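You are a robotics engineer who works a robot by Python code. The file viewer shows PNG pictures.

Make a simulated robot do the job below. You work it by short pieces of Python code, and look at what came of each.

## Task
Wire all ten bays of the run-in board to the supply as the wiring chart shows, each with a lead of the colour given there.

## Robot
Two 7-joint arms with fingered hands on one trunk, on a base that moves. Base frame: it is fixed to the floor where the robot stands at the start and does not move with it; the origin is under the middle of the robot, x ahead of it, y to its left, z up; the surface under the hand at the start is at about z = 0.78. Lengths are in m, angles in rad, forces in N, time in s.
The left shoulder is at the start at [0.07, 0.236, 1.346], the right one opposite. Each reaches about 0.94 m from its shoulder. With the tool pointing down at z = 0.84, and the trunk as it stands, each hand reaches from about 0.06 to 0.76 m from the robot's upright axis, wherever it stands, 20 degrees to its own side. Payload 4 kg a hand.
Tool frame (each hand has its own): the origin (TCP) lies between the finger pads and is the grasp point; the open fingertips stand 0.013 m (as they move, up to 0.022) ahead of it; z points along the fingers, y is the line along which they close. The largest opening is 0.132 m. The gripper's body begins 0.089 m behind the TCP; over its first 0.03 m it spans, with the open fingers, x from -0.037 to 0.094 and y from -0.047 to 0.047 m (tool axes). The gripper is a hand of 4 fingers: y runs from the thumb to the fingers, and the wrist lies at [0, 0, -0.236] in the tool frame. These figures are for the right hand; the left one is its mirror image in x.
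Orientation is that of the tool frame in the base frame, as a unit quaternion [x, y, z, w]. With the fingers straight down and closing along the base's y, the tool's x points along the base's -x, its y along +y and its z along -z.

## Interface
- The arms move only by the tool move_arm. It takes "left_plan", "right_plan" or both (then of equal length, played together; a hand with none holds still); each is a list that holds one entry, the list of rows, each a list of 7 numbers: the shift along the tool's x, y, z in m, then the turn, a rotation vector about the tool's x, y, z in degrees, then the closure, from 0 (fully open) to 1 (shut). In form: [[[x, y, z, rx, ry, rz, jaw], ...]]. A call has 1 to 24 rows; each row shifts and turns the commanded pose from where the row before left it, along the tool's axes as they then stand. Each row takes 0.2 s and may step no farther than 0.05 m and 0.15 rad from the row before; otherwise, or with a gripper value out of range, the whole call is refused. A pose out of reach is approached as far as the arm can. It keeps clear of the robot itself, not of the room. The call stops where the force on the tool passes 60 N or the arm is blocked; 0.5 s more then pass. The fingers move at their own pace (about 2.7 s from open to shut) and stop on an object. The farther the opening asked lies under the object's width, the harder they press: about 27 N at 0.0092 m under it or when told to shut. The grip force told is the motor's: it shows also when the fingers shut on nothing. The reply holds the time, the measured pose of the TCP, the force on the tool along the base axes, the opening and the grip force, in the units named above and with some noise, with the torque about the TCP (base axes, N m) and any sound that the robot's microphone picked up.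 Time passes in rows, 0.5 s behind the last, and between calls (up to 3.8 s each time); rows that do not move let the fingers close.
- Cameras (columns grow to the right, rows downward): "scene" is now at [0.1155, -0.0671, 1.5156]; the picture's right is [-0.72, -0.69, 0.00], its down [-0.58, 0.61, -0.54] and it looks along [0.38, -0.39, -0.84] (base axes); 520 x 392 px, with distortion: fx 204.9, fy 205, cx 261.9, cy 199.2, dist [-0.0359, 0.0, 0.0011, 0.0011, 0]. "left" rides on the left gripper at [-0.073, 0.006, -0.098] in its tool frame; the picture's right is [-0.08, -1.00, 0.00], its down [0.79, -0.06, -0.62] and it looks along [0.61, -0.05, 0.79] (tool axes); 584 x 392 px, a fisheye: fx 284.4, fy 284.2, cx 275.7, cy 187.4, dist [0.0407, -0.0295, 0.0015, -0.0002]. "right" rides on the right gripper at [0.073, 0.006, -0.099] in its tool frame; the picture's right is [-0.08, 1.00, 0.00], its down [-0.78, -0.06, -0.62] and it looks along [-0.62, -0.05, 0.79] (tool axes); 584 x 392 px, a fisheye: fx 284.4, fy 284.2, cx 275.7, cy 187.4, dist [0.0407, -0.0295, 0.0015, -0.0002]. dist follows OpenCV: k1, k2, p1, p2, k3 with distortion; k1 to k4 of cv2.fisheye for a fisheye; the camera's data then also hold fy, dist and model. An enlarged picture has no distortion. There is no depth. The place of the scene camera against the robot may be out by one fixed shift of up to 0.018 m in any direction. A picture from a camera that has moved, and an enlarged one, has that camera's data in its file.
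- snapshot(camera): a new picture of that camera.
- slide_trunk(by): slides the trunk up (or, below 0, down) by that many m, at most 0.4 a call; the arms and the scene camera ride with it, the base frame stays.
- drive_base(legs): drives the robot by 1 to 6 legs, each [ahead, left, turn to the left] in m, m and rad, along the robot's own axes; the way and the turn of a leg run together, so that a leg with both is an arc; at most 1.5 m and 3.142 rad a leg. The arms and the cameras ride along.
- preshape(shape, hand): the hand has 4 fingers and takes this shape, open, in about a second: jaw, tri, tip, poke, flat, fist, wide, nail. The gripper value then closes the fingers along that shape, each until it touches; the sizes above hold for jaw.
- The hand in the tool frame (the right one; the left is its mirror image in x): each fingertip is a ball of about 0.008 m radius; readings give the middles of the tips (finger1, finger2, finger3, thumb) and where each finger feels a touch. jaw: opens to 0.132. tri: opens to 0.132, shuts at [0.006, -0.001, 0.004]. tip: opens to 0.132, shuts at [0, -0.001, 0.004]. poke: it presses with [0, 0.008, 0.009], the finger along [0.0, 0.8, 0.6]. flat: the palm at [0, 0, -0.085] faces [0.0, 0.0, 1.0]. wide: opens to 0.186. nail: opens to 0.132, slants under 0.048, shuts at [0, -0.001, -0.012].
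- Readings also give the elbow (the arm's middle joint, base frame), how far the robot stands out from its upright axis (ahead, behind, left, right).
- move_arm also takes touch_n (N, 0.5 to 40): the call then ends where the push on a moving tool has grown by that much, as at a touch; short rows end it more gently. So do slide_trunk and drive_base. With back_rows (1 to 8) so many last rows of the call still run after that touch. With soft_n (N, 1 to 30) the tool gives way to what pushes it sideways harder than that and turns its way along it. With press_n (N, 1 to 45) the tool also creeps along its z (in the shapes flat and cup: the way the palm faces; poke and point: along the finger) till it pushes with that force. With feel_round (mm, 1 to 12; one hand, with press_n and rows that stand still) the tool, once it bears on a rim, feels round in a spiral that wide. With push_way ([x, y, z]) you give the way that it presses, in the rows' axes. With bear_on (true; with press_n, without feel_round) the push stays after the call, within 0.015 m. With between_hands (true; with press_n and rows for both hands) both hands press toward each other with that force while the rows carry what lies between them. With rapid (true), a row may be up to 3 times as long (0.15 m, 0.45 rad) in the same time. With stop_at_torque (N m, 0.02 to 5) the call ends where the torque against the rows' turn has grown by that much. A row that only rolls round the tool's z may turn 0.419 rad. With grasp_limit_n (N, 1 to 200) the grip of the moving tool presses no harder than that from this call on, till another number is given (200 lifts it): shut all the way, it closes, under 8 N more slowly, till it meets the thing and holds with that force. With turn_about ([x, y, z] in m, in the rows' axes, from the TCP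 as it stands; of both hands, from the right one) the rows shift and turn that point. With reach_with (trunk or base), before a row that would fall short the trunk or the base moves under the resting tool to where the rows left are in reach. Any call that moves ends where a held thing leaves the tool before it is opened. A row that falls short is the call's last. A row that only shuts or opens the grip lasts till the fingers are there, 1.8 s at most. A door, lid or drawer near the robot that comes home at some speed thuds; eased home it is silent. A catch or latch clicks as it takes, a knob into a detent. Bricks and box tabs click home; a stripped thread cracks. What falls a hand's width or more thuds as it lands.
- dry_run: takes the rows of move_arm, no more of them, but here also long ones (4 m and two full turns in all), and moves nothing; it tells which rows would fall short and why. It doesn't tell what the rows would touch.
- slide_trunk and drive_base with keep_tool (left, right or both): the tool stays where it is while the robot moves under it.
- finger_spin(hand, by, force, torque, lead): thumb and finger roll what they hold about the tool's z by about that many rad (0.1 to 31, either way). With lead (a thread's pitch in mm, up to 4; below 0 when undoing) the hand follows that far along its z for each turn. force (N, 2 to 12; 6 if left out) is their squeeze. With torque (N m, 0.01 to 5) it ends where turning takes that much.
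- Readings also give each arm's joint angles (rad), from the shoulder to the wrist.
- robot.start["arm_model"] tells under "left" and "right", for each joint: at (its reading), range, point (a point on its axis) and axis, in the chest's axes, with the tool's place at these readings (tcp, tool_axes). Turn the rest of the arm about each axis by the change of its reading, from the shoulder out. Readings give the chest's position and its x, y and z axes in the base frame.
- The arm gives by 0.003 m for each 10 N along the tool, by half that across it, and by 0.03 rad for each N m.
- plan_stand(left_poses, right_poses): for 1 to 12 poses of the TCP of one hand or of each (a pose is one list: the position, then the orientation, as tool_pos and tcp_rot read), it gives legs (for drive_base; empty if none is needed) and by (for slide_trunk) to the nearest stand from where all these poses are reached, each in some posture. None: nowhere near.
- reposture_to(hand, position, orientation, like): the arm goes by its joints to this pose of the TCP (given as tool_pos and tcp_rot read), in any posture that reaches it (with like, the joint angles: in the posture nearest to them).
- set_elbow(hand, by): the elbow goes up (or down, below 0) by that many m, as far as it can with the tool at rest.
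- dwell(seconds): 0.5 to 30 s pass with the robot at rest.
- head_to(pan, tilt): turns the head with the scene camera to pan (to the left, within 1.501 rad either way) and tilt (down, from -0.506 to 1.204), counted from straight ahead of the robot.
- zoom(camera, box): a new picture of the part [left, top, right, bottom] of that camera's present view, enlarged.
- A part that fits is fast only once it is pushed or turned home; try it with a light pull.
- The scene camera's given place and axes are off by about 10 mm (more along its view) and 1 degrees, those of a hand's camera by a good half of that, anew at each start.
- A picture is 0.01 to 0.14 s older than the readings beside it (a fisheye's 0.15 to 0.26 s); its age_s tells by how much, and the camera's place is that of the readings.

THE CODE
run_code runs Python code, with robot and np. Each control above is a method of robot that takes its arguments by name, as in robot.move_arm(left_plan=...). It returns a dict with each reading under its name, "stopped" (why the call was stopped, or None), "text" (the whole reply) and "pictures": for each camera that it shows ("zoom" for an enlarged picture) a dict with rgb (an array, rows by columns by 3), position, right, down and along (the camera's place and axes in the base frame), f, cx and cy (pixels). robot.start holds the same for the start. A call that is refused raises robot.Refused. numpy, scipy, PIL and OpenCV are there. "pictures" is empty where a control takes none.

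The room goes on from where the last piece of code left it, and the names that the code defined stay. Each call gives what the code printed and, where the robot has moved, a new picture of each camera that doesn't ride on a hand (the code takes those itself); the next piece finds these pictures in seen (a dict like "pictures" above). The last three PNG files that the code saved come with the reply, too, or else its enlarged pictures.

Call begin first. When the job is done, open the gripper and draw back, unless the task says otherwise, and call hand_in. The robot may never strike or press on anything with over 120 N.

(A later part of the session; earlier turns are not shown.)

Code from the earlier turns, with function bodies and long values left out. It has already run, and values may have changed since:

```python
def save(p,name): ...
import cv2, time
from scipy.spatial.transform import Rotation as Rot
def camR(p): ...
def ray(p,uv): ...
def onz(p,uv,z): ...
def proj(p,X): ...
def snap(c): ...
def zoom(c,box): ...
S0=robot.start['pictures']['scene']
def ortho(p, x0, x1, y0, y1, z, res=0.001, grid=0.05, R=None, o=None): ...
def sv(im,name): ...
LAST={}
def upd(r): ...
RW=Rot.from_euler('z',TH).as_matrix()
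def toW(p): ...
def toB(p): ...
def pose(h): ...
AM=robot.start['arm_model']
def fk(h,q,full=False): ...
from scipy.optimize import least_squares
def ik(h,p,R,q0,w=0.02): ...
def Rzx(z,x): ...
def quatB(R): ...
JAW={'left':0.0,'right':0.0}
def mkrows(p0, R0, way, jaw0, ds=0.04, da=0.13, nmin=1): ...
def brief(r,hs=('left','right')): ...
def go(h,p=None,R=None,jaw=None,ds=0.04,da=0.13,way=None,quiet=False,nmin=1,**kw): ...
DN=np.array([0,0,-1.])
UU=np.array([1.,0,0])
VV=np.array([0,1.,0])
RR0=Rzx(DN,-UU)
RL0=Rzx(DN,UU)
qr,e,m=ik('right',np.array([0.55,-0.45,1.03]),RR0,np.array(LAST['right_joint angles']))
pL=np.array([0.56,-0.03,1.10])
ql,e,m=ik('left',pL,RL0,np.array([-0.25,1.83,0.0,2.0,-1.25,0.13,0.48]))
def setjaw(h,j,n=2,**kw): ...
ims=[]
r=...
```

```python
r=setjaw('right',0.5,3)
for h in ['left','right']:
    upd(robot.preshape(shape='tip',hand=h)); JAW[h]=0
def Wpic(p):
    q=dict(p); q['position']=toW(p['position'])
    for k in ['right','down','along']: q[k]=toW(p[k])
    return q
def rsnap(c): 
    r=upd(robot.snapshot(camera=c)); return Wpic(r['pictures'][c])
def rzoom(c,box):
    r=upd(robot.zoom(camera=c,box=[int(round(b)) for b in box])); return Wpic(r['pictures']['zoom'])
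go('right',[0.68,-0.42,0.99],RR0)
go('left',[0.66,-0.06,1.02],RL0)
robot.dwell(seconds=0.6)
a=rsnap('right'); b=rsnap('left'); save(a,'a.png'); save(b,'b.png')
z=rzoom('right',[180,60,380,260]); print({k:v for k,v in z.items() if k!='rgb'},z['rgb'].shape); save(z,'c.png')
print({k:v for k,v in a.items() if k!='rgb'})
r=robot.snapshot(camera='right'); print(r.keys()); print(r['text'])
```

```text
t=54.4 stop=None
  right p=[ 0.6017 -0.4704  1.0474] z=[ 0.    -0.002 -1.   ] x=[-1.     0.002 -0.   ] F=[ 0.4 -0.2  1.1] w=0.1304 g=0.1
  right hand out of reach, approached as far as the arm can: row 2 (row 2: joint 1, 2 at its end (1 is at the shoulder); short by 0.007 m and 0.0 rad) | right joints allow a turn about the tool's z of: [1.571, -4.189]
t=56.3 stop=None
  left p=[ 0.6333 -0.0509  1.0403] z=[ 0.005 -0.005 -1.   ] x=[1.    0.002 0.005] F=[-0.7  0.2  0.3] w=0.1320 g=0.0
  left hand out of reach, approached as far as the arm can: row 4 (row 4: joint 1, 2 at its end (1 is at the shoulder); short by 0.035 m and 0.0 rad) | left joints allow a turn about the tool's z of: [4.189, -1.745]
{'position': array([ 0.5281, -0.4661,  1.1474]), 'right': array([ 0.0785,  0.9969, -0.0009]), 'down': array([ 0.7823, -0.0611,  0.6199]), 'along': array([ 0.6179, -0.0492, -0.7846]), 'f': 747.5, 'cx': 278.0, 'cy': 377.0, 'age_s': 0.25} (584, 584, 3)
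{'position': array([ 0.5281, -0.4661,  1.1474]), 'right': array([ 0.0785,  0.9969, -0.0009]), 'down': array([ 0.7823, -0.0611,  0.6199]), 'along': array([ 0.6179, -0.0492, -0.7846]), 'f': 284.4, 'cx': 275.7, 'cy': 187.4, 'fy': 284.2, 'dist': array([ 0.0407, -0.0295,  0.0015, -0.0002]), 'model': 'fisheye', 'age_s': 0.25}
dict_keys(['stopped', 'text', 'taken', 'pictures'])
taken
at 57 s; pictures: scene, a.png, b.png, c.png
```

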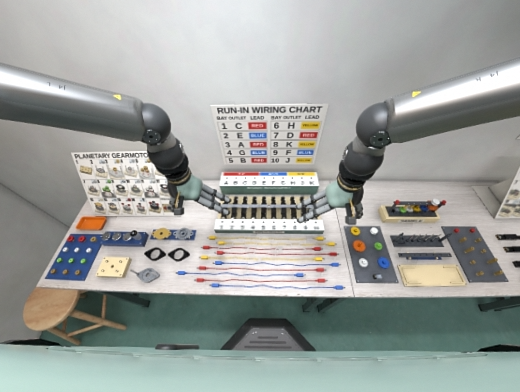

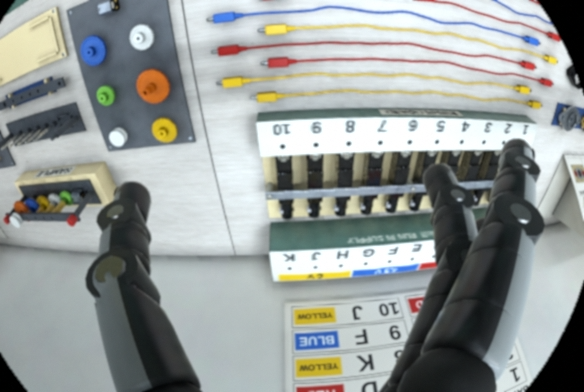

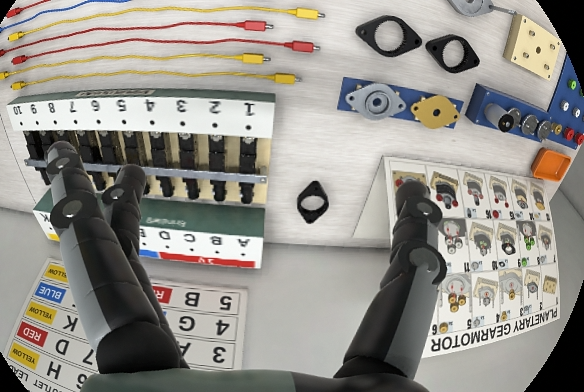

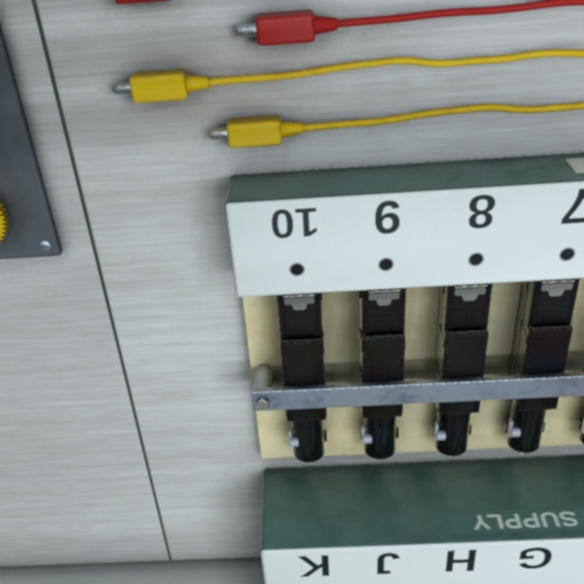

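```python
def tri(rays):
    A=np.zeros((3,3));b=np.zeros(3)
    for o,d in rays:
        M=np.eye(3)-np.outer(d,d);A+=M;b+=M@o
    X=np.linalg.solve(A,b)
    return X,[np.linalg.norm(np.cross(X-o,d)) for o,d in rays]
def rr(p,uv): return (np.array(p['position']),ray(p,uv)[0])
print(tri([rr(a,[436,141]),rr(b,[124,122])]))
print(tri([rr(a,[382,143]),rr(b,[74,122])]))
print(tri([rr(a,[421,256]),rr(b,[160,246])]))
print('yellow L',tri([rr(a,[534,104]),rr(b,[285,78])]))
print('yellow R',tri([rr(a,[266,97]),rr(b,[3,74])]))
z1=rzoom('left',[10,80,290,280]);save(z1,'a.png')
z2=rzoom('right',[250,90,540,300]);save(z2,'b.png')
```

```text
(array([ 0.7204, -0.2491,  0.8169]), [np.float64(0.0006583219205157053), np.float64(0.0006583219205156168)])
(array([ 0.7194, -0.3355,  0.8186]), [np.float64(0.0013837558652923297), np.float64(0.0013837558652924687)])
(array([ 0.9424, -0.2269,  0.8468]), [np.float64(0.005097430006070342), np.float64(0.0050974300060704905)])
yellow L (array([ 0.6592, -0.0379,  0.7969]), [np.float64(0.00046474580767321837), np.float64(0.0004647458076732106)])
yellow R (array([ 0.6392, -0.4865,  0.8109]), [np.float64(0.010461615143369407), np.float64(0.010461615143369268)])
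at 57 s; pictures: a.png, b.png
```

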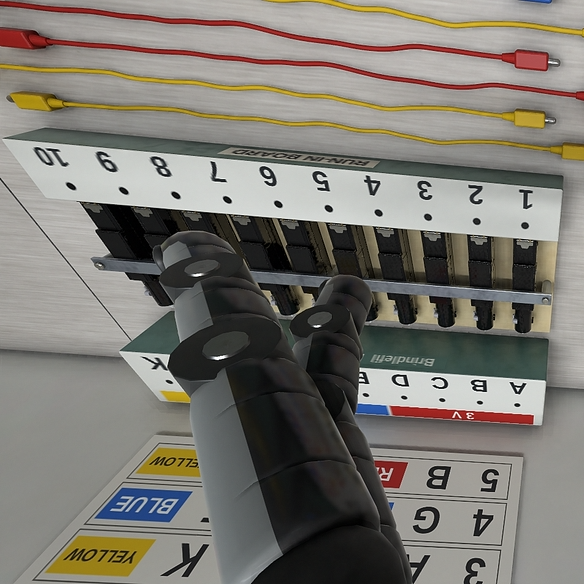

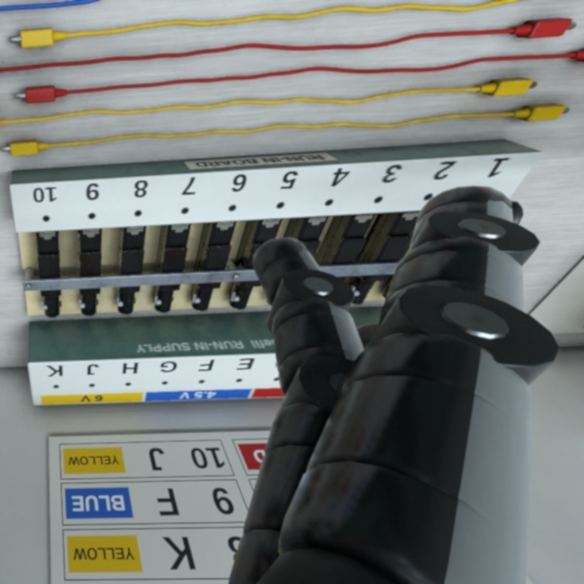

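```python
def rv2m(v):
    t=np.linalg.norm(v)
    if t<1e-12: return np.eye(3)
    k=v/t;K=np.array([[0,-k[2],k[1]],[k[2],0,-k[0]],[-k[1],k[0],0]])
    return np.eye(3)+np.sin(t)*K+(1-np.cos(t))*K@K
_AM={h:dict(a=[np.array(a)/np.linalg.norm(a) for a in AM[h]['axis']],p=np.array(AM[h]['point']),at=np.array(AM[h]['at']),tcp=np.array(AM[h]['tcp']),T=np.array(AM[h]['tool_axes']).T,rng=np.array(AM[h]['range'])) for h in AM}
def chest(): return toW(LAST['chest position']),RW.T@np.array(LAST['chest axes']).T
def fk(h,q,full=False,ch=None):
    m=_AM[h]; R=np.eye(3); t=np.zeros(3); pts=[];axs=[]
    for i in range(7):
        a=m['a'][i]; p=m['p'][i]
        pts.append(R@p+t); axs.append(R@a)
        Ri=rv2m(a*(q[i]-m['at'][i])); t=t+R@(p-Ri@p); R=R@Ri
    c,C=ch if ch is not None else chest()
    P=C@(R@m['tcp']+t)+c; RR=C@R@m['T']
    if full: return P,RR,np.array(pts)@C.T+c,np.array(axs)@C.T
    return P,RR
def ik(h,p,R,q0,ch=None,it=80,k=0.15):
    rng=_AM[h]['rng']; mid=rng.mean(1); half=(rng[:,1]-rng[:,0])/2; q=np.clip(np.array(q0,float),rng[:,0],rng[:,1])
    ch=ch if ch is not None else chest()
    for i in range(it):
        P,RR,pts,ax=fk(h,q,True,ch)
        e=np.r_[p-P,0.3*Rot.from_matrix(R@RR.T).as_rotvec()]
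        J=np.vstack([np.cross(ax,P-pts).T,0.3*ax.T])
        Ji=J.T@np.linalg.inv(J@J.T+1e-4*np.eye(6))
        x=(q-mid)/half
        dq=Ji@e+(np.eye(7)-Ji@J)@(-k*x**5*3)*(i<it-8)
        dq*=min(1,0.3/max(1e-9,np.abs(dq).max()))
        q=np.clip(q+dq,rng[:,0],rng[:,1])
    return q,np.linalg.norm(e),np.min(np.minimum(q-rng[:,0],rng[:,1]-q))
def ikall(h,p,R,ch=None,n=10):
    rs=np.random.RandomState(0);rng=_AM[h]['rng'];out=[]
    for i in range(n):
        q,e,m=ik(h,np.array(p),R,rng[:,0]+rs.rand(7)*(rng[:,1]-rng[:,0]),ch,it=60)
        if e<0.002 and not any(np.abs(q-o[0]).max()<0.5 for o in out): out.append((q,m))
    return sorted(out,key=lambda o:-o[1])
SG={'right':1.0,'left':-1.0}   # camera side along tool x
def Rpick(h,pin,a):
    pin=np.array(pin,float);pin/=np.linalg.norm(pin);a=np.radians(a)
    return Rzx(pin*np.cos(a)+DN*np.sin(a),SG[h]*(pin*np.sin(a)-DN*np.cos(a)))
def Rins(h,psi,a):
    a=np.radians(a);psi=np.radians(psi);w=-VV*SG[h]*np.cos(psi)-UU*np.sin(psi)
    return Rzx(DN*np.cos(a)-w*np.sin(a),SG[h]*(w*np.cos(a)+DN*np.sin(a)))
for cu,cz in [(0.2,1.3),(0.2,1.42),(0.28,1.35)]:
  ch=(np.array([cu,-0.27,cz]),np.eye(3)); print('== chest',cu,cz)
  for nm,p,R in [('pick2 near',[0.46,-0.53,0.79],Rpick('right',-VV,45)),('pick2 far',[0.64,-0.5,0.79],Rpick('right',-VV,45)),('pick1 near',[0.46,-0.05,0.79],Rpick('right',VV,45)),('pick1 far',[0.64,-0.05,0.79],Rpick('right',VV,45)),('bay1',[0.72,-0.07,0.84],Rins('right',30,45)),('bay10',[0.72,-0.47,0.84],Rins('right',30,45)),('outA',[0.945,-0.07,0.87],Rins('right',45,45)),('outK',[0.945,-0.47,0.87],Rins('right',45,45))]:
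    o=ikall('right',p,R,ch,8)
    print(nm,[(q.round(1).tolist(),round(m,2),fk('right',q,True,ch)[2][3].round(2).tolist()) for q,m in o[:2]])
```

```text
== chest 0.2 1.3
pick2 near []
pick2 far []
pick1 near [([0.0, 0.1, -0.9, 1.8, -0.8, -0.8, 1.8], np.float64(0.51), [0.3, -0.52, 0.95])]
pick1 far [([0.5, 0.0, -0.9, 1.3, -0.9, -0.4, 2.0], np.float64(0.45), [0.46, -0.49, 1.01])]
bay1 [([0.8, 0.2, -1.4, 1.5, -0.5, -0.6, -0.5], np.float64(0.6), [0.53, -0.54, 1.07])]
bay10 [([0.3, 0.9, -0.6, 1.8, -0.8, -0.1, -0.8], np.float64(0.62), [0.35, -0.78, 1.1]), ([0.3, -0.3, 0.5, 1.7, 1.1, -2.0, 2.2], np.float64(0.04), [0.39, -0.4, 0.99])]
outA [([1.2, -0.3, -1.4, 0.4, -0.5, -0.1, -0.4], np.float64(0.14), [0.57, -0.38, 1.17]), ([1.0, -0.3, -0.8, 0.4, -0.5, -0.4, -1.0], np.float64(0.12), [0.55, -0.39, 1.14])]
outK [([1.0, 0.7, -1.2, 1.1, -0.7, 0.1, -0.6], np.float64(0.77), [0.52, -0.69, 1.16]), ([0.7, 0.4, -0.3, 0.9, -1.1, -0.4, -1.2], np.float64(0.42), [0.5, -0.63, 1.08])]
== chest 0.2 1.42
pick2 near [([0.1, 0.5, -1.1, 1.7, -0.3, -1.9, -1.8], np.float64(0.07), [0.3, -0.65, 1.11])]
pick2 far [([0.4, 0.2, -0.9, 1.1, -0.6, -1.8, -1.8], np.float64(0.18), [0.41, -0.55, 1.11])]
pick1 near [([0.0, 0.1, -1.0, 1.4, -0.6, -0.5, 1.5], np.float64(0.49), [0.3, -0.51, 1.07])]
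pick1 far [([0.5, -0.1, -1.0, 0.8, -0.7, -0.2, 1.6], np.float64(0.32), [0.45, -0.45, 1.13])]
bay1 [([0.7, 0.1, -1.4, 1.1, -0.3, -0.4, -0.8], np.float64(0.5), [0.48, -0.5, 1.15])]
bay10 [([0.2, 0.7, -0.6, 1.4, -0.8, -0.0, -1.2], np.float64(0.68), [0.35, -0.72, 1.16])]
outA []
outK [([0.9, 0.4, -1.3, 0.6, -0.5, 0.3, -0.8], np.float64(0.55), [0.54, -0.62, 1.24]), ([1.1, -0.1, 1.8, 0.5, 0.7, -0.7, 2.0], np.float64(0.32), [0.57, -0.51, 1.26])]
== chest 0.28 1.35
pick2 near []
pick2 far []
pick1 near [([-0.2, 0.1, -1.0, 1.7, -0.5, -0.8, 1.5], np.float64(0.55), [0.3, -0.53, 1.01])]
pick1 far [([0.3, 0.1, -0.9, 1.4, -0.8, -0.6, 1.8], np.float64(0.47), [0.46, -0.5, 1.02])]
bay1 [([0.6, 0.2, -1.4, 1.6, -0.3, -0.7, -0.7], np.float64(0.64), [0.55, -0.55, 1.07])]
bay10 [([0.3, 1.2, -1.0, 1.9, -0.4, -0.0, -0.8], np.float64(0.63), [0.41, -0.81, 1.2])]
outA [([0.7, -0.1, -0.9, 0.9, -0.4, -0.6, -0.9], np.float64(0.3), [0.59, -0.44, 1.11])]
outK [([0.8, 0.8, -1.1, 1.4, -0.6, -0.1, -0.6], np.float64(0.86), [0.54, -0.73, 1.17]), ([0.4, 0.5, -0.3, 1.3, -1.0, -0.4, -1.1], np.float64(0.47), [0.51, -0.65, 1.08])]
at 57 s; pictures: none, as the robot has not moved
```

```python
r=upd(robot.head_to(pan=0.0,tilt=1.0))
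s=rsnap('scene')
z=rzoom('scene',[200,270,380,360]);save(z,'a.png')
sv(ortho(s,0.0,1.1,-1.0,0.5,0.0,0.002,0.1),'b.png')
sv(ortho(Wpic(S0),0.0,1.3,-1.0,0.7,0.0,0.002,0.1),'c.png')
```

```text
at 58 s; pictures: scene, a.png, b.png, c.png
```

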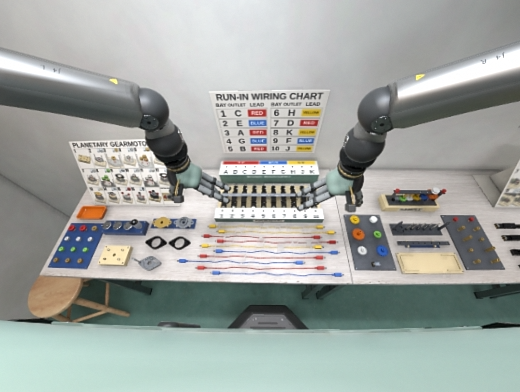

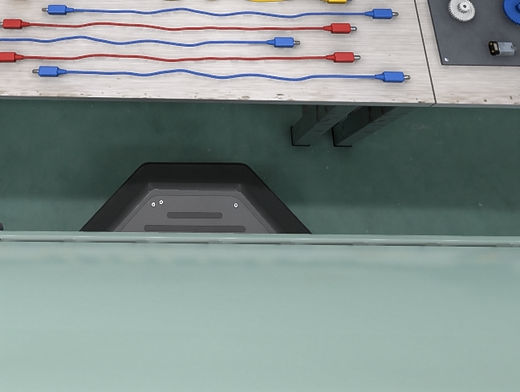

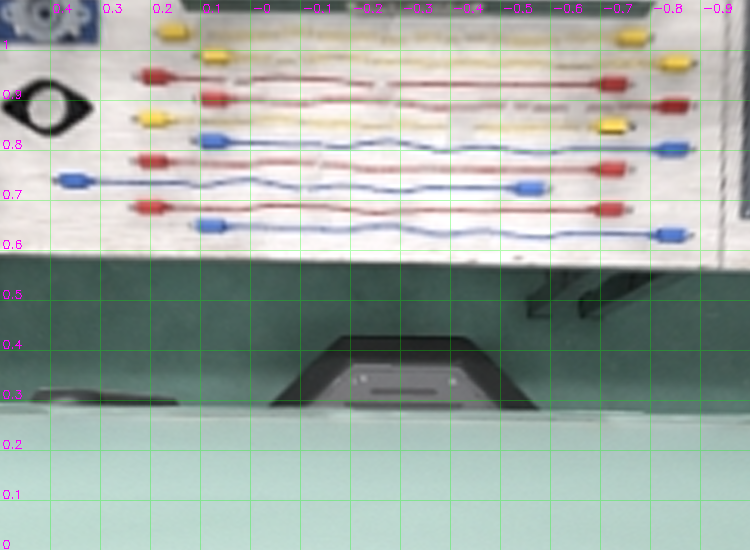

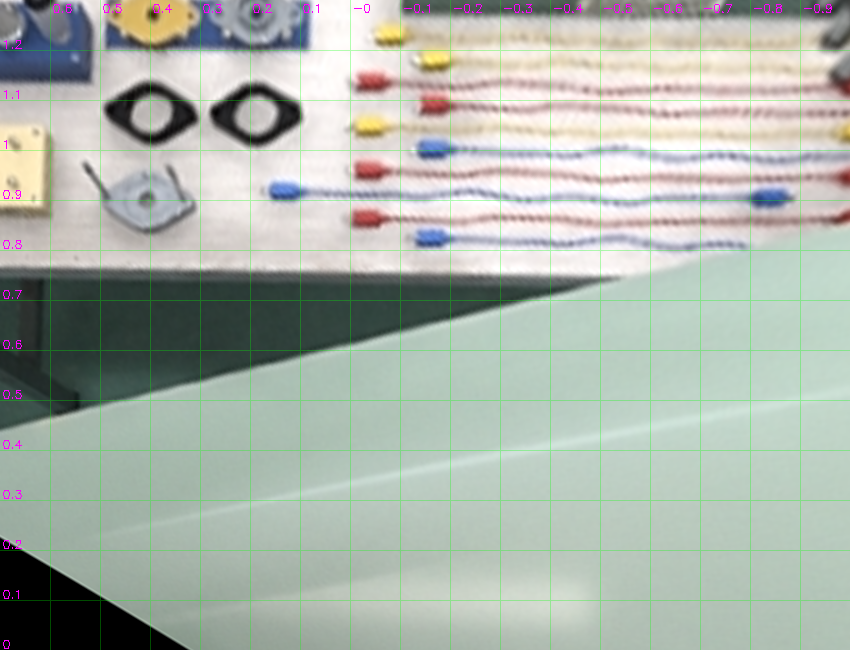

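```python
def upd(r):
    if 'time_s' in r: LAST.update({k:v for k,v in r.items() if k!='pictures'})
    return r
r=upd(robot.drive_base(legs=[[0.10,0.01,0]],touch_n=10)); brief(r); print(r['robot x, y, heading'],chest())
def repo(h,p,R,q0=None):
    p=np.array(p,float)
    if q0 is None:
        o=ikall(h,p,R,n=10); q,m=o[0]
    else: q,e,m=ik(h,p,R,q0)
    print('repo',h,q.round(2),round(m,2))
    r=upd(robot.reposture_to(hand=h,position=toB(p).tolist(),orientation=quatB(R),like=q.tolist())); brief(r,(h,)); print(r[h+'_joint angles']); return r
go('right',[0.66,-0.55,1.08],Rins('right',60,20))
go('left',[0.66,0.0,1.08],Rins('left',60,20))
for h,p in [('right',[0.68,-0.5,1.02]),('left',[0.68,-0.03,1.02])]:
    print(h,LAST[h+'_joint angles'],ikall(h,p,Rins(h,60,40)))
```

```text
t=60.5 stop=None
  left p=[ 0.7351 -0.0426  1.0423] z=[ 0.005 -0.005 -1.   ] x=[1.    0.002 0.005] F=[ 0.5 -0.1 -0.1] w=0.1320 g=0.1
  right p=[ 0.7034 -0.4617  1.0466] z=[ 0.002  0.    -1.   ] x=[-1.     0.    -0.002] F=[-0.2  0.3  0.4] w=0.1304 g=0.0
[0.1755, -0.3134, -0.248] (array([ 0.2478, -0.2611,  1.4278]), array([[ 1.    ,  0.0029,  0.0045],
       [-0.0029,  1.    , -0.0001],
       [-0.0044,  0.0001,  1.    ]]))
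t=62.2 stop=None
  right p=[ 0.6589 -0.5508  1.0818] z=[ 0.296  0.171 -0.94 ] x=[-0.813 -0.472 -0.342] F=[-0.4 -1.   0.2] w=0.1304 g=0.1
  right joints allow a turn about the tool's z of: [2.618, -3.491]
t=63.8 stop=None
  left p=[0.6606 0.0005 1.0811] z=[ 0.298 -0.168 -0.94 ] x=[ 0.811 -0.474  0.342] F=[-0.4 -0.6 -0.7] w=0.1320 g=0.1
  left joints allow a turn about the tool's z of: [3.491, -2.443]
right [-0.771, 1.943, 0.41, 2.384, -0.789, -0.248, 0.421] [(array([-0.2696,  1.1242, -0.1895,  2.3094, -0.6712, -0.5777, -0.3299]), np.float64(0.2039107826606572)), (array([ 0.3599,  1.4018, -1.0108,  2.3175, -0.3514, -0.5433, -0.2234]), np.float64(0.19577392871226396)), (array([-0.0804, -0.3049,  0.2399,  2.28  ,  1.2719, -1.822 ,  2.6411]), np.float64(0.09657526309577108))]
left [-0.829, 2.08, 0.433, 2.41, -0.714, -0.29, 0.539] [(array([-0.2246,  1.1152, -0.2429,  2.3251, -0.6736, -0.6206, -0.3116]), np.float64(0.18820140649602335)), (array([ 0.3722,  1.3744, -1.0172,  2.3326, -0.3703, -0.5888, -0.2104]), np.float64(0.18069905397246222)), (array([-0.1006, -0.3107,  0.1959,  2.2965,  1.2869, -1.789 ,  2.6565]), np.float64(0.09074479348011594))]
at 64 s; pictures: scene
```

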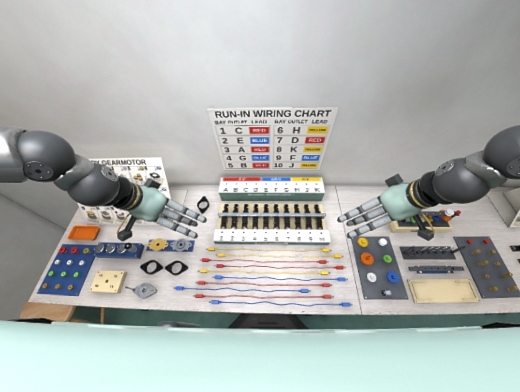

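```python
repo('right',[0.70,-0.52,1.0],Rins('right',60,35),[0.0,1.0,-0.4,2.2,-0.6,-0.5,-0.3])
repo('left',[0.70,0.0,1.0],Rins('left',60,35),[0.0,1.0,-0.4,2.2,-0.6,-0.5,-0.3])
HB=np.array([[0.72,-0.249+0.044*(4-i),0.817] for i in range(10)])
HO=np.array([[0.948,-0.249+0.044*(4-i),0.855] for i in range(10)])
VIEWS=[]
def still(t=0.5): return upd(robot.dwell(seconds=t))
def view(h):
    still(0.6); s=rsnap(h); s['hand']=h; s['tool']=pose(h); return s
a=view('right');b=view('left')
for p,n in [(a,'a.png'),(b,'b.png')]:
    im=p['rgb'].copy()
    for u in proj(p,np.r_[HB,HO]): cv2.circle(im,(int(u[0]),int(u[1])),4,(255,0,255),1)
    sv(cv2.resize(im,None,fx=1.7,fy=1.7),n)
```

```text
repo right [ 0.14  1.26 -0.63  2.2  -0.66 -0.51 -0.19] 0.31
t=66.3 stop=None
  right p=[ 0.6994 -0.5185  1.    ] z=[ 0.501  0.287 -0.817] x=[-0.707 -0.41  -0.577] F=[-0.5  0.4  0.5] w=0.1304 g=0.1
[0.134, 1.264, -0.625, 2.213, -0.649, -0.525, -0.195]
repo left [ 0.14  1.26 -0.63  2.2  -0.65 -0.53 -0.19] 0.31
t=68.9 stop=None
  left p=[0.7002 0.0004 0.9998] z=[ 0.492 -0.283 -0.823] x=[ 0.712 -0.412  0.568] F=[0.9 0.9 0.6] w=0.1320 g=0.0
[0.119, 1.269, -0.599, 2.217, -0.67, -0.524, -0.18]
at 70 s; pictures: scene, a.png, b.png
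```

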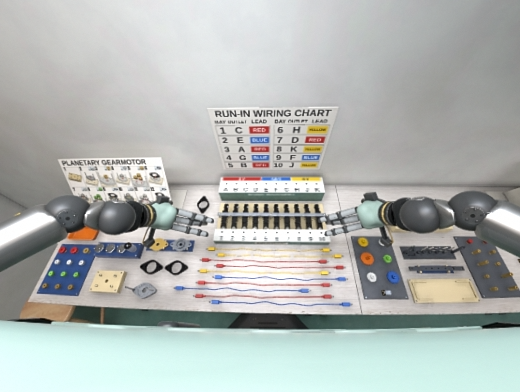

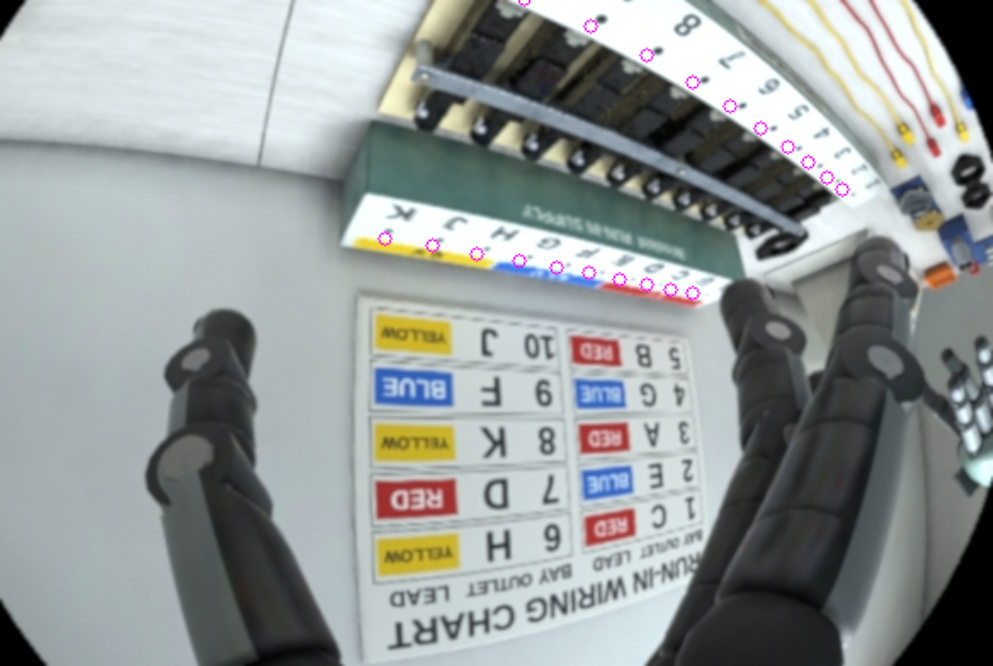

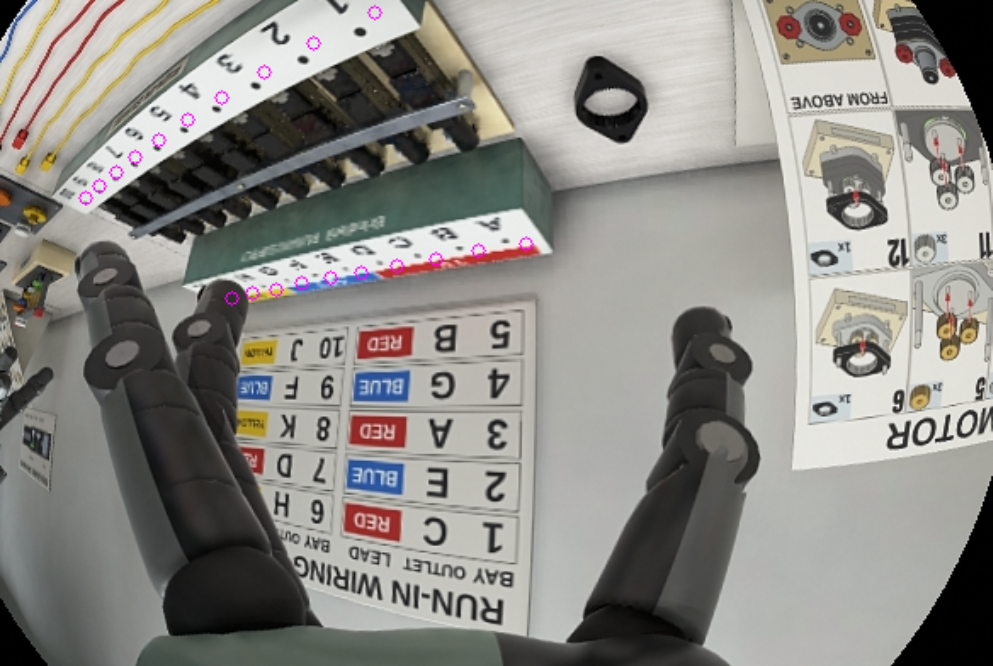

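```python
def zoom_at(h,s,X,half=49):
    u=proj(s,X)[0]; H,Wd=s['rgb'].shape[:2]
    cx=np.clip(u[0],half,Wd-half);cy=np.clip(u[1],half,H-half)
    z=rzoom(h,[cx-half,cy-half,cx+half,cy+half]); return z
def find_hole(z,X,rad=0.016,res=0.0002):
    im=ortho(z,X[0]-rad,X[0]+rad,X[1]-rad,X[1]+rad,X[2],res,None)
    g=im.astype(float).min(2) if False else im.astype(float).mean(2)
    wht=np.percentile(g,80); blk=np.percentile(g,1)
    if wht<110: return None,im
    m=(g<(wht+blk)/2).astype(np.uint8)
    n,lab,st,cen=cv2.connectedComponentsWithStats(m)
    best=None
    for i in range(1,n):
        x,y,w,hh,ar=st[i]
        if x==0 or y==0 or x+w>=m.shape[1] or y+hh>=m.shape[0]: continue
        d=2*np.sqrt(ar/np.pi)*res
        if 0.0042<d<0.0085 and 0.7<w/hh<1.4 and ar/(w*hh)>0.68:
            P=np.array([X[0]+rad-cen[i][1]*res,X[1]+rad-cen[i][0]*res,X[2]])
            if best is None or np.linalg.norm(P-X)<np.linalg.norm(best[0]-X): best=(P,d)
    return best,im
OBS=[]
def collect(h,maxd=0.42):
    s=view(h); H=np.r_[HB,HO]; uv=proj(s,H); got=[]
    vi=len(VIEWS); VIEWS.append({k:v for k,v in s.items() if k!='rgb'})
    for i in range(20):
        d=H[i]-s['position']
        if not(15<uv[i,0]<569 and 12<uv[i,1]<380) or np.linalg.norm(d)>maxd or -d[2]/np.linalg.norm(d)<0.3: continue
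        z=zoom_at(h,s,H[i])
        b,im=find_hole(z,H[i])
        if b is not None:
            dd=b[0]-z['position'];dd/=np.linalg.norm(dd)
            OBS.append((h,vi,i,np.array(z['position']),camR(z),dd@camR(z),b[1])); got.append((i,((b[0]-H[i])[:2]*1000).round(1).tolist(),round(b[1]*1000,1)))
    print(h,vi,got)
t0=time.time()
collect('right');collect('left');print(time.time()-t0)
go('right',[0.80,-0.42,0.98],Rins('right',70,10));collect('right')
go('left',[0.80,-0.10,0.98],Rins('left',70,10));collect('left')
print(time.time()-t0)
```

```text
right 0 [(4, [-5.9, 10.0], np.float64(6.8)), (5, [-6.3, 7.7], np.float64(6.7)), (6, [-6.7, 5.5], np.float64(6.8)), (7, [-7.3, 3.5], np.float64(6.8)), (8, [-7.7, 1.8], np.float64(6.7))]
left 1 []
16.782564878463745
t=73.2 stop=None
  right p=[ 0.8032 -0.4198  0.979 ] z=[ 0.157  0.058 -0.986] x=[-0.927 -0.335 -0.168] F=[-0.5 -0.1 -0.5] w=0.1304 g=0.0
  right joints allow a turn about the tool's z of: [2.443, -3.665]
right 2 [(1, [-6.1, 7.1], np.float64(6.3)), (2, [-6.5, 5.1], np.float64(6.4)), (3, [-6.7, 3.3], np.float64(6.4)), (4, [-6.9, 2.0], np.float64(6.7)), (5, [-7.2, 0.7], np.float64(6.5))]
t=75.7 stop=None
  left p=[ 0.8019 -0.1016  0.9819] z=[ 0.161 -0.055 -0.985] x=[ 0.925 -0.341  0.17 ] F=[ 0.3 -0.8 -0.3] w=0.1320 g=0.0
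  left joints allow a turn about the tool's z of: [3.665, -2.443]
left 3 [(4, [5.9, -8.6], np.float64(6.4)), (5, [5.5, -7.1], np.float64(6.5)), (6, [5.2, -5.6], np.float64(6.6)), (7, [5.0, -3.8], np.float64(6.5))]
49.76786470413208
at 76 s; pictures: scene, 120_zoom.png, 121_zoom.png, 122_zoom.png
```

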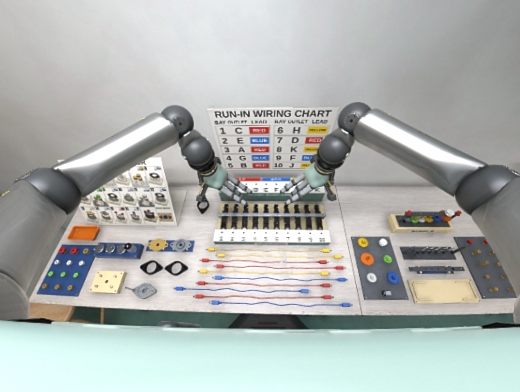

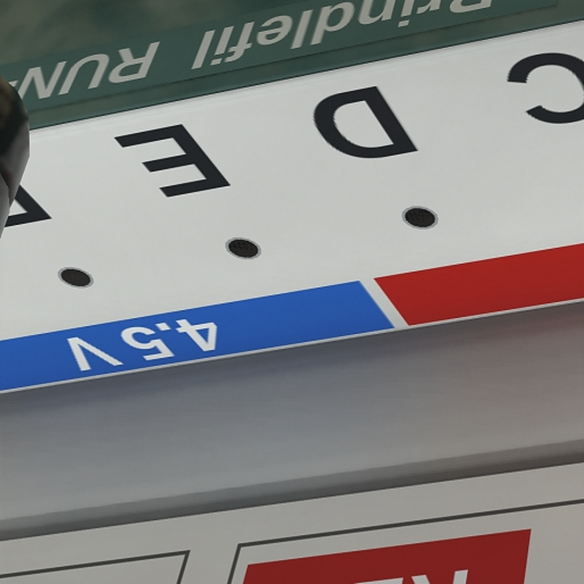

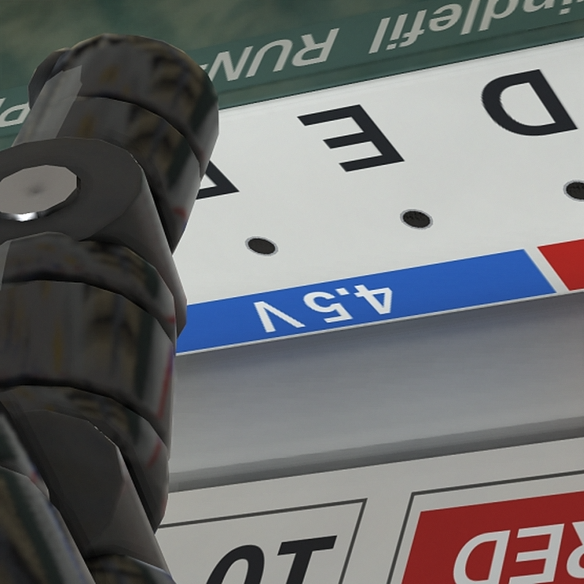

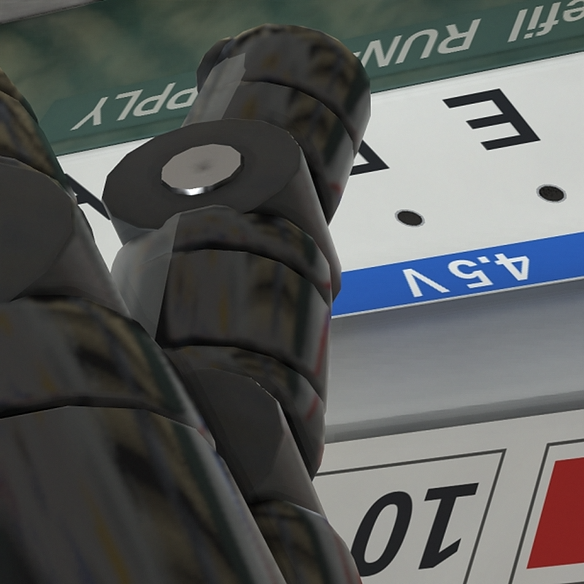

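```python
a=view('right');b=view('left')
za=zoom_at('right',a,HO[6],110);zb=zoom_at('left',b,HO[3],110)
sv(np.vstack([ortho(z,0.86,1.02,-0.52,-0.02,0.855,0.0005,0.02) for z in (za,zb)]),'a.png')
```

```text
at 78 s; pictures: scene, a.png
```

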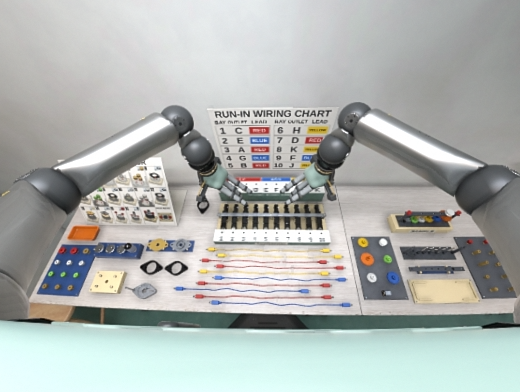

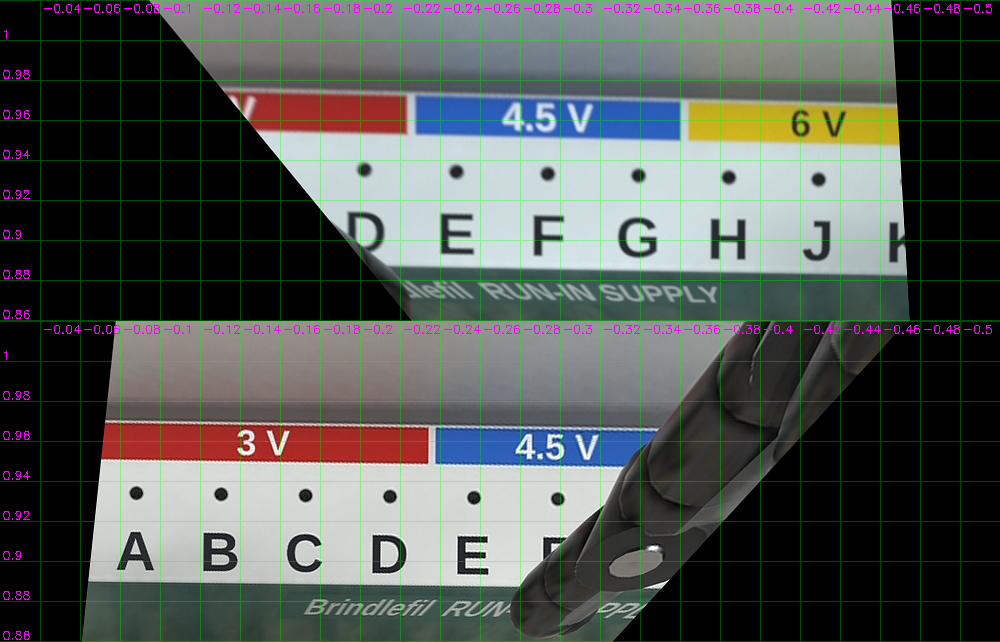

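```python
HO=np.array([[0.932,-0.252+0.044*(4-i),0.855] for i in range(10)])
collect('right');collect('left')
go('left',[0.68,0.08,1.05],Rins('left',60,25),quiet=True)
for p,psi,a in [([0.86,-0.36,0.93],50,20),([0.84,-0.18,0.95],20,10),([0.70,-0.30,0.93],90,10),([0.72,-0.25,0.90],30,25),([0.70,-0.42,0.92],0,10)]:
    r=go('right',p,Rins('right',psi,a)); collect('right',0.33)
go('right',[0.68,-0.6,1.05],Rins('right',60,25))
```

```text
right 4 [(1, [-5.3, 7.2], np.float64(6.3)), (2, [-5.6, 5.2], np.float64(6.4)), (3, [-6.0, 3.5], np.float64(6.5)), (4, [-6.3, 2.1], np.float64(6.7)), (5, [-6.6, 0.9], np.float64(6.6)), (13, [3.4, 6.2], np.float64(7.0)), (14, [2.3, 4.1], np.float64(6.9)), (15, [1.4, 2.6], np.float64(6.9)), (16, [0.6, 1.2], np.float64(6.9)), (17, [-0.4, -0.1], np.float64(6.9)), (18, [-1.5, -1.0], np.float64(6.8)), (19, [-2.5, -1.6], np.float64(6.8))]
left 5 [(4, [5.7, -8.6], np.float64(6.4)), (5, [5.4, -7.1], np.float64(6.5)), (6, [5.0, -5.6], np.float64(6.6)), (7, [4.8, -3.9], np.float64(6.5)), (10, [2.2, -11.9], np.float64(6.5)), (11, [1.7, -10.2], np.float64(6.5)), (12, [1.1, -8.5], np.float64(6.5)), (13, [0.5, -6.7], np.float64(6.4)), (14, [-0.0, -4.7], np.float64(6.5)), (15, [-0.8, -2.6], np.float64(6.5))]
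t=82.3 stop=None
  right p=[ 0.8573 -0.3611  0.9301] z=[ 0.263  0.217 -0.94 ] x=[-0.717 -0.609 -0.341] F=[-0.5  0.3  1. ] w=0.1304 g=0.1
  right joints allow a turn about the tool's z of: [4.712, -3.491]
right 6 [(2, [-10.6, 6.3], np.float64(6.5)), (3, [-10.6, 4.0], np.float64(6.6)), (4, [-10.6, 1.9], np.float64(6.6)), (13, [0.2, 6.8], np.float64(7.1)), (14, [-0.8, 4.4], np.float64(7.1)), (15, [-1.9, 2.1], np.float64(7.0)), (16, [-2.8, 0.5], np.float64(7.0)), (17, [-3.8, -0.9], np.float64(6.9)), (18, [-4.9, -1.7], np.float64(7.1)), (19, [-5.9, -2.0], np.float64(6.9))]
t=85.1 stop=None
  right p=[ 0.8406 -0.1782  0.9496] z=[ 0.064  0.17  -0.983] x=[-0.338 -0.924 -0.182] F=[ 0.4  0.2 -0.1] w=0.1304 g=0.0
  right joints allow a turn about the tool's z of: [4.363, -3.316]
right 7 [(10, [-4.5, 3.7], np.float64(6.9)), (11, [-5.3, 2.0], np.float64(6.8)), (12, [-6.2, 0.8], np.float64(6.8)), (13, [-6.9, 0.1], np.float64(6.8)), (14, [-7.8, -0.3], np.float64(6.7))]
t=88.8 stop=None
  right p=[ 0.6999 -0.3015  0.9321] z=[ 0.17   0.003 -0.985] x=[-0.985 -0.001 -0.17 ] F=[-0.3 -1.1 -0.7] w=0.1304 g=0.0
  right joints allow a turn about the tool's z of: [1.571, -4.712]
right 8 [(0, [-0.0, 1.6], np.float64(6.8)), (1, [-0.5, 0.1], np.float64(6.8)), (2, [-1.0, -1.2], np.float64(6.8)), (3, [-1.5, -2.5], np.float64(6.8)), (4, [-2.0, -3.5], np.float64(6.9)), (5, [-2.5, -4.4], np.float64(6.7)), (6, [-3.1, -5.2], np.float64(6.7)), (7, [-3.6, -5.6], np.float64(6.7)), (8, [-4.1, -6.0], np.float64(6.7)), (9, [-4.7, -6.2], np.float64(6.6))]
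t=91.6 stop=None
  right p=[ 0.7214 -0.2504  0.9009] z=[ 0.207  0.362 -0.909] x=[-0.454 -0.787 -0.417] F=[0.7 0.3 0.6] w=0.1304 g=0.0
  right joints allow a turn about the tool's z of: [4.363, -3.316]
right 9 [(0, [-8.7, 11.0], np.float64(6.9)), (1, [-9.2, 7.8], np.float64(6.9)), (2, [-9.7, 5.0], np.float64(6.9)), (3, [-10.2, 2.8], np.float64(6.9)), (4, [-10.7, 1.0], np.float64(6.8)), (14, [-4.1, 1.4], np.float64(6.6)), (15, [-6.3, 0.3], np.float64(6.8))]
t=93.8 stop=None
  right p=[ 0.6969 -0.4212  0.9203] z=[ 0.008  0.178 -0.984] x=[ 0.    -0.984 -0.178] F=[ 0.3 -0.9  0.4] w=0.1304 g=0.0
  right joints allow a turn about the tool's z of: [3.665, -2.618]
right 10 []
t=97.4 stop=None
  right p=[ 0.6824 -0.5992  1.0482] z=[ 0.362  0.21  -0.908] x=[-0.785 -0.458 -0.418] F=[ 0.3 -0.5 -0.6] w=0.1304 g=0.1
  right joints allow a turn about the tool's z of: [2.793, -2.967]
at 97 s; pictures: scene, 215_zoom.png, 216_zoom.png, 217_zoom.png
```

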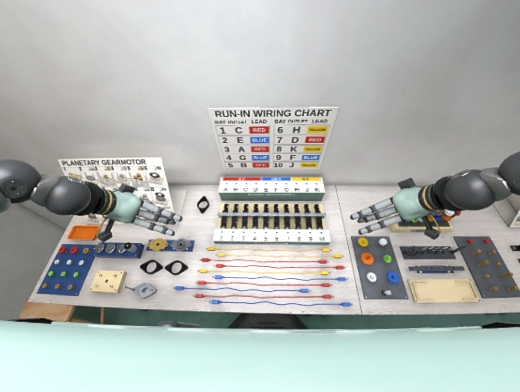

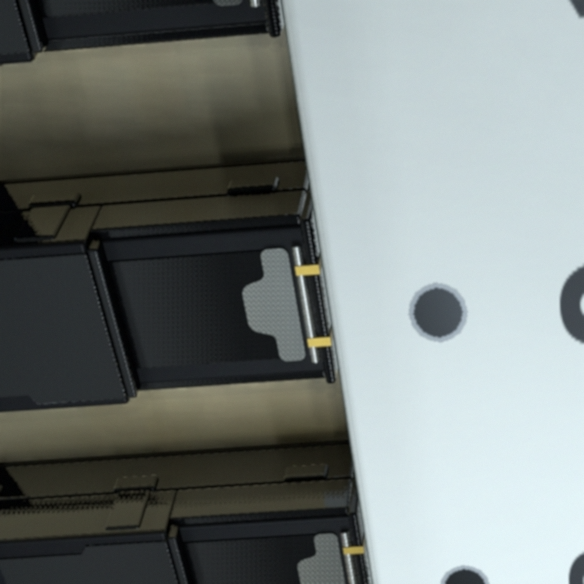

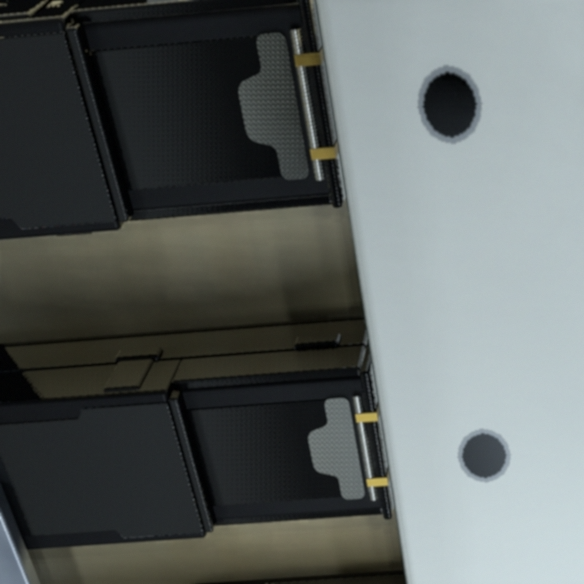

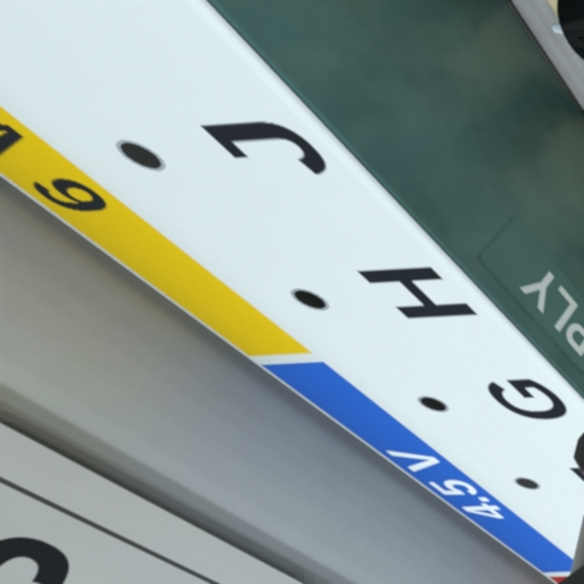

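```python
for p,psi,a in [([0.86,-0.36,0.93],50,20),([0.84,-0.18,0.95],20,10),([0.70,-0.30,0.93],90,10),([0.72,-0.25,0.90],30,25),([0.70,-0.42,0.92],0,10)]:
    p=np.array(p);p[1]=-0.54-p[1]
    r=go('left',p,Rins('left',psi,a)); collect('left',0.33)
go('left',[0.68,0.08,1.05],Rins('left',60,25),quiet=True)
def rowsH(x):
    d=np.array([np.sin(x[7]),np.cos(x[7]),0]); d2=np.array([np.sin(x[8]),np.cos(x[8]),0]); k=(4-np.arange(10))[:,None]
    return np.r_[x[0:3]+k*x[6]*d,x[3:6]+k*x[6]*d2]
def resid(x,obs):
    H=rowsH(x);out=[]
    for h,vi,i,o,Rc,dc,_ in obs:
        c=x[9:15] if h=='right' else x[15:21]
        oo=o+Rc@c[:3]; d=Rc@rv2m(c[3:])@dc
        e=(H[i]-oo); e=e-(e@d)*d; out.append(e@Rc)
    return np.r_[np.ravel(out)*1000,x[9:21]*10]
x0=np.r_[HB[4],HO[4],0.044,0,0,np.zeros(12)]
s=least_squares(resid,x0,args=(OBS,),loss='soft_l1',f_scale=0.5);X=s.x
print(X[:9],X[9:15],X[15:]); e=s.fun[:-12].reshape(-1,3); print(len(e),np.sqrt((e**2).sum(1).mean()))
for vi in sorted(set(o[1] for o in OBS)):
    m=np.array([o[1]==vi for o in OBS]); print(vi,VIEWS[vi]['hand'],m.sum(),e[m].mean(0).round(2),e[m].std(0).round(2))
```

```text
t=100.4 stop=None
  left p=[ 0.8616 -0.1771  0.9309] z=[ 0.263 -0.218 -0.94 ] x=[ 0.72  -0.604  0.342] F=[ 1.2 -0.2  0.1] w=0.1320 g=0.1
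  left joints allow a turn about the tool's z of: [3.491, -4.712]
left 11 [(15, [-1.8, -10.9], np.float64(6.5)), (16, [-2.2, -9.1], np.float64(6.5))]
t=103.2 stop=None
  left p=[ 0.838  -0.361   0.9491] z=[ 0.062 -0.164 -0.985] x=[ 0.341 -0.924  0.175] F=[ 0.6 -1.3  0.3] w=0.1320 g=0.0
  left joints allow a turn about the tool's z of: [3.316, -4.189]
left 12 [(19, [-10.3, -12.5], np.float64(6.4))]
t=106.4 stop=None
  left p=[ 0.7013 -0.2389  0.9305] z=[ 0.179 -0.003 -0.984] x=[ 0.984 -0.005  0.179] F=[-0.  -0.2 -0.5] w=0.1320 g=0.0
  left joints allow a turn about the tool's z of: [4.712, -1.571]
left 13 [(0, [4.0, -10.8], np.float64(6.6)), (1, [3.4, -10.0], np.float64(6.5)), (2, [2.9, -9.0], np.float64(6.5)), (3, [2.3, -8.1], np.float64(6.5)), (4, [1.7, -6.9], np.float64(6.5)), (5, [1.3, -5.7], np.float64(6.5)), (6, [0.7, -4.3], np.float64(6.4)), (7, [0.1, -2.9], np.float64(6.4)), (8, [-0.5, -1.3], np.float64(6.4)), (9, [-1.0, 0.3], np.float64(6.4))]
t=109.2 stop=None
  left p=[ 0.72   -0.2891  0.8974] z=[ 0.209 -0.36  -0.909] x=[ 0.458 -0.786  0.416] F=[ 0.5  0.3 -1. ] w=0.1320 g=0.0
  left joints allow a turn about the tool's z of: [3.491, -4.363]
left 14 []
t=111.3 stop=None
  left p=[ 0.6981 -0.1208  0.9238] z=[ 0.002 -0.176 -0.984] x=[ 0.001 -0.984  0.176] F=[0.3 0.1 0.5] w=0.1320 g=0.2
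  left joints allow a turn about the tool's z of: [2.618, -3.665]
left 15 []
[ 0.7091 -0.2574  0.8164  0.9248 -0.2605  0.853   0.0441  0.014   0.0154] [-0.0016 -0.0044 -0.0018  0.0138 -0.0142 -0.0028] [ 0.0026 -0.0071 -0.0162 -0.0029 -0.0098  0.0002]
81 0.5975056129709622
0 right 5 [ 0.46  0.1  -0.21] [0.16 0.05 0.12]
2 right 5 [-0.39  0.17  0.49] [0.15 0.08 0.04]
3 left 4 [-0.04 -0.41 -0.25] [0.05 0.04 0.03]
4 right 12 [-0.23 -0.25  0.  ] [0.14 0.11 0.08]
5 left 10 [ 0.11 -0.1  -0.04] [0.11 0.19 0.07]
6 right 10 [ 0.18 -0.18 -0.24] [0.11 0.08 0.23]
7 right 5 [0.3  0.02 0.14] [0.11 0.1  0.1 ]
8 right 10 [ 0.18  0.01 -0.05] [0.08 0.06 0.2 ]
9 right 7 [-0.52  0.73  0.06] [0.22 0.29 0.33]
11 left 2 [1.26 0.96 0.33] [0.05 0.08 0.06]
12 left 1 [ 0.15  1.18 -0.11] [0. 0. 0.]
13 left 10 [-0.32  0.1   0.14] [0.33 0.35 0.19]
at 114 s; pictures: scene, 281_zoom.png, 282_zoom.png, 283_zoom.png
```

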